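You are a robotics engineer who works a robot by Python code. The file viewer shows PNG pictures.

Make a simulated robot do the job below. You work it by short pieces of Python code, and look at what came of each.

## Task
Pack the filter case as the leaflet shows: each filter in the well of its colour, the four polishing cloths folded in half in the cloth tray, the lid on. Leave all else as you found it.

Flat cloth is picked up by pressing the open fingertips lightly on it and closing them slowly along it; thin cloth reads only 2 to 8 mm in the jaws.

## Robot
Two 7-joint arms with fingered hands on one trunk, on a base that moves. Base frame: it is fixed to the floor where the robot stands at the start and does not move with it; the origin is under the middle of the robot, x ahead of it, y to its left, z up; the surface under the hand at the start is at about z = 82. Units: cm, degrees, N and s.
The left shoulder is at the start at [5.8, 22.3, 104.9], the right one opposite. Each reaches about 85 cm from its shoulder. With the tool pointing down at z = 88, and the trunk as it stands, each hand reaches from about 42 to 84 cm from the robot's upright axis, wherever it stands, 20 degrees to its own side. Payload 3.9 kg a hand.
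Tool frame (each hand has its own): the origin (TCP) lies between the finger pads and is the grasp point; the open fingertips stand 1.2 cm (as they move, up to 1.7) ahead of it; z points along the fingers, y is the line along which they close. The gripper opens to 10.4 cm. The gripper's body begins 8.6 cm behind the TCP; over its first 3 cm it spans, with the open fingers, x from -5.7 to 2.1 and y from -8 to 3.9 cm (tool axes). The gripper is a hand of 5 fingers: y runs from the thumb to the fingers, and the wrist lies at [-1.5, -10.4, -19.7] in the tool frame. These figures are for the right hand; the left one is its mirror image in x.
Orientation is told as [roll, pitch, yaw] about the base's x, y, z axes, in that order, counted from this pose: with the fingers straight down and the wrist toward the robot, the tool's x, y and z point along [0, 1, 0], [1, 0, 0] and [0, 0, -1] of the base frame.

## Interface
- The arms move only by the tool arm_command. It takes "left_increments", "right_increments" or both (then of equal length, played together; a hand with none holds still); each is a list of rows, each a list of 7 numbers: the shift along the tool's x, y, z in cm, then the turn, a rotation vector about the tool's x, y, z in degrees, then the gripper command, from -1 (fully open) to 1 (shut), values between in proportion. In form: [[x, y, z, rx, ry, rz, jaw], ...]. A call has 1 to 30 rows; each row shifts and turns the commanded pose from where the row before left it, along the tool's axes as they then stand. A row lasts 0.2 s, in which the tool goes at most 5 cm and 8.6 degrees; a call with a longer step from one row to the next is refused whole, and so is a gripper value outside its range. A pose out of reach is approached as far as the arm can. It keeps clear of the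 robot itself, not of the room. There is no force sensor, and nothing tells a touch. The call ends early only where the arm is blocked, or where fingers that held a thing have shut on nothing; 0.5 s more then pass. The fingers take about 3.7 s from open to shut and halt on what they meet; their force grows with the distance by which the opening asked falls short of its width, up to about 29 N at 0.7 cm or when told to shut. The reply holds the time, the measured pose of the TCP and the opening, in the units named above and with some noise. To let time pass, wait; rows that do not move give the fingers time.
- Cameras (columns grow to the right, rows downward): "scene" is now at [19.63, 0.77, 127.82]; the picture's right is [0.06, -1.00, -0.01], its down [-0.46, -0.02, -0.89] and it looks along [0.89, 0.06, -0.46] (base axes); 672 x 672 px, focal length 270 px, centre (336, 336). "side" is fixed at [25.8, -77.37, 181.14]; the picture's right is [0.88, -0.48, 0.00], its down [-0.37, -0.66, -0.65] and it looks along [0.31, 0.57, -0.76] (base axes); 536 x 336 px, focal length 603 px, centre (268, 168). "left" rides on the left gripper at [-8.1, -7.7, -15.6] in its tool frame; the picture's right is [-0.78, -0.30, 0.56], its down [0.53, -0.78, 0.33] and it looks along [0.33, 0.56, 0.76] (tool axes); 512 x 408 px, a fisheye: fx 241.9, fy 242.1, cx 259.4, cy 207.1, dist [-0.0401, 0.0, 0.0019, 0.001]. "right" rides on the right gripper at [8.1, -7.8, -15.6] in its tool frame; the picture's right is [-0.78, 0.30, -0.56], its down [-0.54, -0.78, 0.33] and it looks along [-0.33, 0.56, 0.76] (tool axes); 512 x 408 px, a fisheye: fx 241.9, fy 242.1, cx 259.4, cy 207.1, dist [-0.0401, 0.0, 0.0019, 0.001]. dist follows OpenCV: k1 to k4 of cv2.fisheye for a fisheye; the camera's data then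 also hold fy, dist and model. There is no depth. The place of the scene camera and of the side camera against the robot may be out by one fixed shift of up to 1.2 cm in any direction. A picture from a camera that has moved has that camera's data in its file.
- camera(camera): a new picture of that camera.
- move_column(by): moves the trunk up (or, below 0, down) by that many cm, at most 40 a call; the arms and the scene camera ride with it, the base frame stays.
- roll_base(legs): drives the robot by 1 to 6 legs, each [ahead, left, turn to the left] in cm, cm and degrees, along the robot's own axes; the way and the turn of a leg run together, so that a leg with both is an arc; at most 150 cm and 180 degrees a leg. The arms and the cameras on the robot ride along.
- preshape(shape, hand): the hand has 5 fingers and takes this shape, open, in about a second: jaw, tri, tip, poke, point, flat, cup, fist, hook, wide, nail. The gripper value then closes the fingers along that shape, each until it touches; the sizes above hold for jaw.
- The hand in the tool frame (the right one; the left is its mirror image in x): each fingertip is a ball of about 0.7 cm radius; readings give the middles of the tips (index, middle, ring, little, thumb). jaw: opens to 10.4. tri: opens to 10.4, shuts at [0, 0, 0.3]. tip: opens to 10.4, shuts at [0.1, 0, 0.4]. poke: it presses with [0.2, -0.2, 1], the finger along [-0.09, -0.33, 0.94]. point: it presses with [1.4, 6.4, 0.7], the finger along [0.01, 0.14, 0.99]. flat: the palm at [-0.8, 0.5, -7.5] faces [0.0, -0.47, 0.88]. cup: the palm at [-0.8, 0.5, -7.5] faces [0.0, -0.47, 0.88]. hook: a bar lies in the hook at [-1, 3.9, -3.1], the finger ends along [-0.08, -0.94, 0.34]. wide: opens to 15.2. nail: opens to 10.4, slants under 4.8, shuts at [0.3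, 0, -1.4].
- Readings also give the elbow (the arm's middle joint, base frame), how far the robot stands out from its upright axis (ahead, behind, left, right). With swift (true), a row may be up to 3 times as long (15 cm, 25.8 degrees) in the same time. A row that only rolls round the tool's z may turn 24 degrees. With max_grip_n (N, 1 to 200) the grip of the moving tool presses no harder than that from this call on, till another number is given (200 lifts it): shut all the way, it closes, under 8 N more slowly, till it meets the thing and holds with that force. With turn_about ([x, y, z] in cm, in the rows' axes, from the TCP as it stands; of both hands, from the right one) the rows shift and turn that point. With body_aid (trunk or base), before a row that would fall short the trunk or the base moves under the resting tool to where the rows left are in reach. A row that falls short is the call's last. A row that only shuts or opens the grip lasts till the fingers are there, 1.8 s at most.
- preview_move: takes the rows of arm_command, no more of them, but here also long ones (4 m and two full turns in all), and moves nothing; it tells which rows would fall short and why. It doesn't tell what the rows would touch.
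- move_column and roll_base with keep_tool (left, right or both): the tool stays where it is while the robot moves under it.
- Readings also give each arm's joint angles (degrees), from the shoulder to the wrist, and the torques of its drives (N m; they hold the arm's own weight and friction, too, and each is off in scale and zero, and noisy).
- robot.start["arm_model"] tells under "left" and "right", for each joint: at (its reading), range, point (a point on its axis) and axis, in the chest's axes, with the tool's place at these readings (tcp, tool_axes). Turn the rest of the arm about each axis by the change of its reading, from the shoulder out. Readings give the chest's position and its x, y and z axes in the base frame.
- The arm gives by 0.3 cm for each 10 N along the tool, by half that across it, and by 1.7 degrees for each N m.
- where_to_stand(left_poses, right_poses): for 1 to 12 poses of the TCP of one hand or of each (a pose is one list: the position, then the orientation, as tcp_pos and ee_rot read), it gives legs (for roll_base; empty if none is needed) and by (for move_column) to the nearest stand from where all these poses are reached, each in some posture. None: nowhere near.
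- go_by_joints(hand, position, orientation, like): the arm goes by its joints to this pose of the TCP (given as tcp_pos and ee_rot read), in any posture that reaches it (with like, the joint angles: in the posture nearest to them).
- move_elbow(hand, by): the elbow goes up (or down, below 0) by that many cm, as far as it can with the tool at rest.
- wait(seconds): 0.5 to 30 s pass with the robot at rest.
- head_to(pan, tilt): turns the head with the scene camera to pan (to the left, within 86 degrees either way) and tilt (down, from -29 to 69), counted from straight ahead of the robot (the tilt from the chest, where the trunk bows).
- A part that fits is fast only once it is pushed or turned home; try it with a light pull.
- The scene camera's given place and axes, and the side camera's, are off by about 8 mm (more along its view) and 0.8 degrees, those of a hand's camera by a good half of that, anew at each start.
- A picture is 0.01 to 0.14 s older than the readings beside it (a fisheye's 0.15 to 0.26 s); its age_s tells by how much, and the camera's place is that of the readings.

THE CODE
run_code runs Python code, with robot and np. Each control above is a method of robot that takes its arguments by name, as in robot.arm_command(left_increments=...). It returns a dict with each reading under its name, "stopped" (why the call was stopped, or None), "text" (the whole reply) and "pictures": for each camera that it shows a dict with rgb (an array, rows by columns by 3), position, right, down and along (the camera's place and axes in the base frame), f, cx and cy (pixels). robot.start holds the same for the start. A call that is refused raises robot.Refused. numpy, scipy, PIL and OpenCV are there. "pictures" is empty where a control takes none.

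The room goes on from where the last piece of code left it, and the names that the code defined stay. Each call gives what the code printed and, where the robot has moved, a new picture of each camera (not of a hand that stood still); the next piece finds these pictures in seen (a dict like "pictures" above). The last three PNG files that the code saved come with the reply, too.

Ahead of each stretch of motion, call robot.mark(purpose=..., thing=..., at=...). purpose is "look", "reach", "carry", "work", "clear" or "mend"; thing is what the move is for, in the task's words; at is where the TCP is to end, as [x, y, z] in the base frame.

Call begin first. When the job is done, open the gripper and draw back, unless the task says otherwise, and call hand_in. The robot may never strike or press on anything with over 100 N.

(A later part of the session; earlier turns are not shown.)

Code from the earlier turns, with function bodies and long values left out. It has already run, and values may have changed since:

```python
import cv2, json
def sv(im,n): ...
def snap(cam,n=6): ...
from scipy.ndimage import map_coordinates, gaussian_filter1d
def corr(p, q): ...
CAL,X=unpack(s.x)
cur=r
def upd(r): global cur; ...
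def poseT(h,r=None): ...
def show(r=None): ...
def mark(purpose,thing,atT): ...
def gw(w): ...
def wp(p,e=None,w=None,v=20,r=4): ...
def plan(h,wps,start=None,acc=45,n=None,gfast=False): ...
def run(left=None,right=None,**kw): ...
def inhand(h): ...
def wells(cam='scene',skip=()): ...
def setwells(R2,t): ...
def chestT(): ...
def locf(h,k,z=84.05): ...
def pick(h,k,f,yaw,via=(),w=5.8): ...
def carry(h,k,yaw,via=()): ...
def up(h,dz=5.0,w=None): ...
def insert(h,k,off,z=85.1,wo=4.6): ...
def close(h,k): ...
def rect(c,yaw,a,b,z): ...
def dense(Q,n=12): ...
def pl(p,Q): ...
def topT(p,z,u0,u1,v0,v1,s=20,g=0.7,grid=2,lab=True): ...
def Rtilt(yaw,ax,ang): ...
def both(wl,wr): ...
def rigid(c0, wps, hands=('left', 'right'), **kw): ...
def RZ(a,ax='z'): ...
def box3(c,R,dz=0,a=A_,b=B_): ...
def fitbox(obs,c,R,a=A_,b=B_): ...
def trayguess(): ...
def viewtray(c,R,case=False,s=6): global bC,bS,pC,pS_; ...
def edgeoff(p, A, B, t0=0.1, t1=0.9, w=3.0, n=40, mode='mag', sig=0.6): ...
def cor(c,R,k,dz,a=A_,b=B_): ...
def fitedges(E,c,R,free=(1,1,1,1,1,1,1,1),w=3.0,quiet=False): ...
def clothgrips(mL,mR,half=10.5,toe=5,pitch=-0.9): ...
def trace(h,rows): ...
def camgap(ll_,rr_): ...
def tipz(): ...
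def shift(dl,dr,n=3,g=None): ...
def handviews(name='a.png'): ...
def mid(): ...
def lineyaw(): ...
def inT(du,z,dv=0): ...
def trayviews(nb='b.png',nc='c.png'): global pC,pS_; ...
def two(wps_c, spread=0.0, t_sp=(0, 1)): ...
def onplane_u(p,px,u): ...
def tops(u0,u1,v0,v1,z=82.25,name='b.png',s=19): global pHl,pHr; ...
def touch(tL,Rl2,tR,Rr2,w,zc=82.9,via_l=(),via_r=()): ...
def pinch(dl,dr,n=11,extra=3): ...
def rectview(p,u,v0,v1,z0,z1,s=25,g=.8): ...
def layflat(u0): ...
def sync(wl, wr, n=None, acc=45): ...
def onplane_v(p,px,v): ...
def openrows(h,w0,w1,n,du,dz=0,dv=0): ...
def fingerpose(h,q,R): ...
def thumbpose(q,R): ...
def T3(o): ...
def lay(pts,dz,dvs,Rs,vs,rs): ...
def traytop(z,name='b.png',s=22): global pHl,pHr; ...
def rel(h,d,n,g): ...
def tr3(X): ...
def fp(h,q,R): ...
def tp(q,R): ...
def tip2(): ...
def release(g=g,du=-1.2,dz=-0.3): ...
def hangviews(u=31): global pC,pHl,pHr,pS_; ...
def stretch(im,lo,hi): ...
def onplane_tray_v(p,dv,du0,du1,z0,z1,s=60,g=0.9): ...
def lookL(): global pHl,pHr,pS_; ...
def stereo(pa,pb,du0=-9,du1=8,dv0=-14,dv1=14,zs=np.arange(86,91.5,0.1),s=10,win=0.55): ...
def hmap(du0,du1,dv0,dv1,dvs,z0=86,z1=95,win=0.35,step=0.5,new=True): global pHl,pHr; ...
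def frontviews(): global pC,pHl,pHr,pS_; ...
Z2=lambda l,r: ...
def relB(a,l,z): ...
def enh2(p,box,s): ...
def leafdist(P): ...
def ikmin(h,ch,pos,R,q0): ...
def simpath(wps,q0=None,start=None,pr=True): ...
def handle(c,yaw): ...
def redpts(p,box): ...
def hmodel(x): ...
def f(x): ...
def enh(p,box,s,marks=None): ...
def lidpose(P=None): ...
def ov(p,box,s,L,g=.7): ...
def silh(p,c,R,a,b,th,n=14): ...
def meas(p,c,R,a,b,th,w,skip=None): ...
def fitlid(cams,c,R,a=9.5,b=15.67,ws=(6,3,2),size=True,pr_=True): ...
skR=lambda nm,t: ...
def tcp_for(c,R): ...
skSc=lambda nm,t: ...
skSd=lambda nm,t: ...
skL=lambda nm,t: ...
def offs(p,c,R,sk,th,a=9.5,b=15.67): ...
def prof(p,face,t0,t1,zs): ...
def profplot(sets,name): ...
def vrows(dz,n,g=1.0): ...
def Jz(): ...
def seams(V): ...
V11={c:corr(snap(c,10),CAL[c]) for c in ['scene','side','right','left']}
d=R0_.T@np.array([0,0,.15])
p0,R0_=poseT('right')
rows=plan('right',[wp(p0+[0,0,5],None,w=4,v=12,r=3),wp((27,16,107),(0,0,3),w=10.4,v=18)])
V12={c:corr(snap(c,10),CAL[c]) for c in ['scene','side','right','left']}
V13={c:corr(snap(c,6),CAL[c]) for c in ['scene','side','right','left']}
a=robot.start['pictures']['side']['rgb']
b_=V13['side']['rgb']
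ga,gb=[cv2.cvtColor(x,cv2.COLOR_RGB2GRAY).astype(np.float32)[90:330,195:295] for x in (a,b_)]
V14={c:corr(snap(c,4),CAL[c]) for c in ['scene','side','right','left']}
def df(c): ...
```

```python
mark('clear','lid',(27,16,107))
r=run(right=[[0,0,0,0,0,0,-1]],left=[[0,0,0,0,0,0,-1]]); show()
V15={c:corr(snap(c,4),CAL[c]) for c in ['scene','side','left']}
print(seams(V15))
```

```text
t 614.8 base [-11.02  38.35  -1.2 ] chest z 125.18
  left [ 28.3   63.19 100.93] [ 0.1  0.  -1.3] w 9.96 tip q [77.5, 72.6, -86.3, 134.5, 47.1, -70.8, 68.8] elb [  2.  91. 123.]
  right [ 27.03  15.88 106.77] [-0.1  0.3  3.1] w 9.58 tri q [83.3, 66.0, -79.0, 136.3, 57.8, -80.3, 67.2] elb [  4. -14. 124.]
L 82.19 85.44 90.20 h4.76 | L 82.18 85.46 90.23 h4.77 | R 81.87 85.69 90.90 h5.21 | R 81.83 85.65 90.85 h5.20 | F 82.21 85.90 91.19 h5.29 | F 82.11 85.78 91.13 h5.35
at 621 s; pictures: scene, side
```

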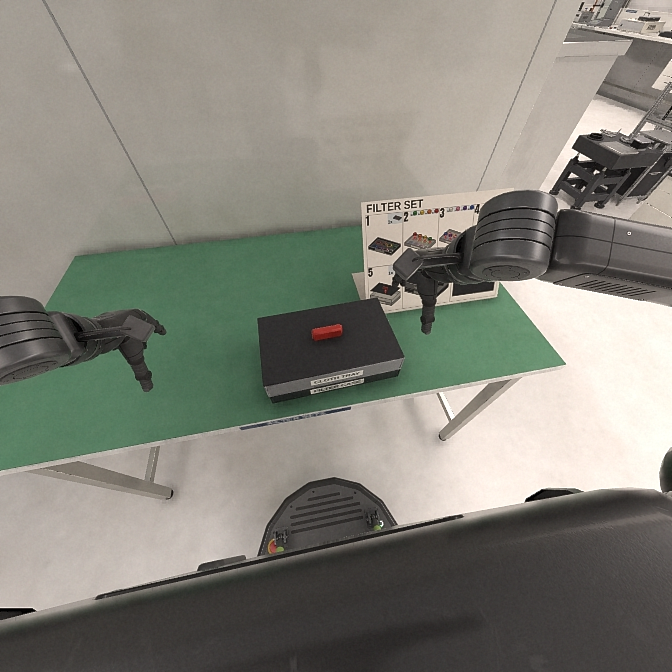

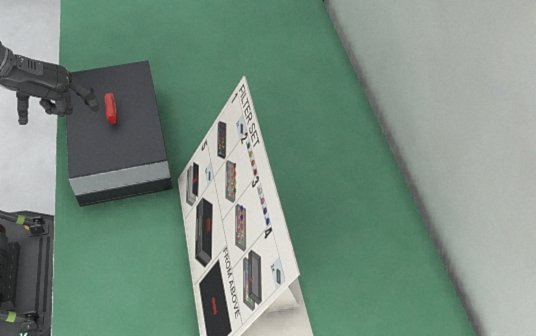

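```python
r=run(right=[[0,0,0,0,0,0,-1]],left=[[0,0,0,0,0,0,-1]],max_grip_n=200); show()
print(np.round(cur['right_fingertips'],2),np.round(cur['left_fingertips'],2))
for k in range(6):
    q=robot.camera(camera='side'); print(q['text'][:160].replace('\n',' | '))
```

```text
t 622.9 base [-11.02  38.35  -1.2 ] chest z 125.18
  left [ 28.3   63.19 100.93] [ 0.1  0.  -1.3] w 9.96 tip q [77.5, 72.6, -86.3, 134.5, 47.1, -70.8, 68.8] elb [  2.  91. 123.]
  right [ 27.02  15.88 106.77] [-0.1  0.3  3.1] w 9.58 tri q [83.3, 66.0, -79.0, 136.3, 57.8, -80.3, 67.2] elb [  4. -14. 124.]
[[ 0.91  5.76  0.36]
 [-0.9   5.9   0.39]
 [-2.52 -0.62 -5.42]
 [-3.62 -0.79 -6.17]
 [ 0.03 -5.94  0.16]] [[ 0.01  5.77  0.18]
 [ 0.82 -0.39 -4.84]
 [ 2.54 -0.64 -5.59]
 [ 3.53 -0.82 -6.2 ]
 [-0.02 -6.03  0.07]]
taken
taken
taken
taken
taken
taken
at 626 s; pictures: scene, side
```

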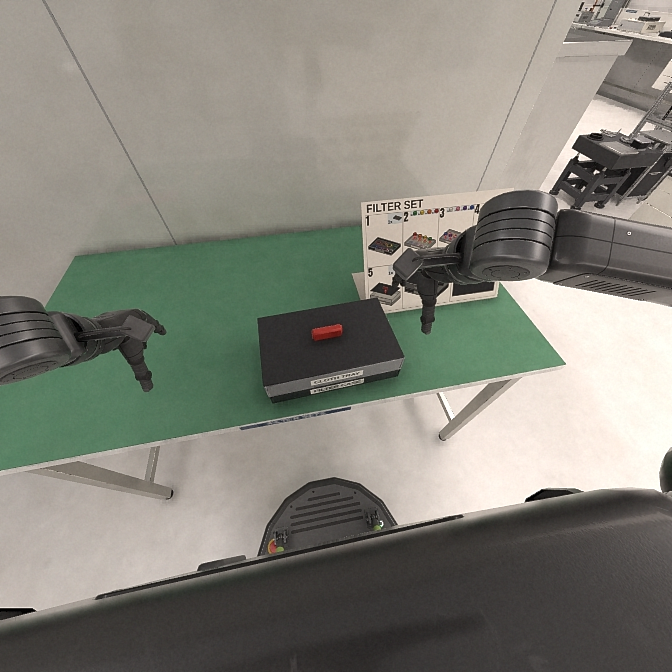

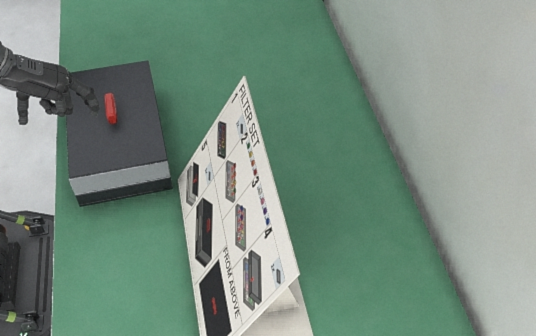

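```python
F=[robot.camera(camera='left')['pictures']['left'] for _ in range(12)]
p=corr(F[0],CAL['left']); A=np.array([f['rgb'].astype(np.float32).mean(-1) for f in F]); A/=A.mean((1,2),keepdims=True)/A.mean()
def edge_series(a,b):
    a,b=np.array(a,float),np.array(b,float); d=(b-a)/np.linalg.norm(b-a); n=np.array([-d[1],d[0]]); t=np.linspace(0,1,60)[:,None,None]; o=np.arange(-3,3.01,.1)
    Q=a+(b-a)*t+n*o[None,:,None]; P=np.array([map_coordinates(x,[Q[...,1],Q[...,0]],order=3).mean(0) for x in A]); m=P.mean(0); g=np.gradient(m,o); g-=g.mean()
    return ((P-m)@g/(g@g)).round(3)
print('lid rear edge ',edge_series((366,105.5),(400,80)))
print('lid left edge ',edge_series((420,168),(450,204)))
print('tray/case seam',edge_series((420,191),(446,224)))
print('table edge    ',edge_series((330,343),(370,321)))
sv(cv2.resize(np.clip(A.std(0)*40,0,255).astype(np.uint8),None,fx=2,fy=2)[...,None].repeat(3,2),'a.png')
```

```text
lid rear edge  [-0.003 -0.003  0.011 -0.007 -0.005 -0.011  0.002 -0.006  0.014 -0.003  0.014 -0.001]
lid left edge  [ 0.001  0.004 -0.005 -0.009  0.004 -0.001  0.002  0.004  0.003  0.    -0.002 -0.001]
tray/case seam [-0.004  0.002 -0.01  -0.015  0.     0.001  0.012  0.008  0.004  0.003  0.008 -0.008]
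table edge     [ 0.005  0.005 -0.004  0.01   0.009 -0.016  0.012 -0.023 -0.002 -0.004  0.005  0.002]
at 633 s; pictures: a.png
```

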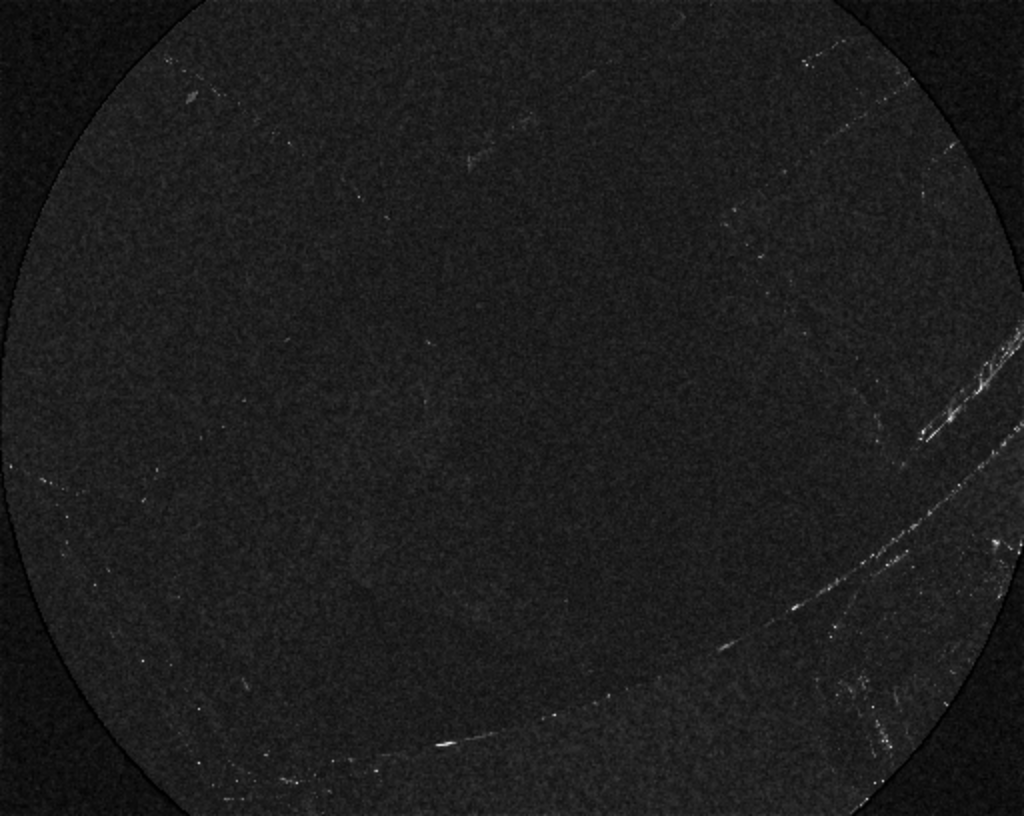

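Request:
hand_in()

```text
Handed in.
```

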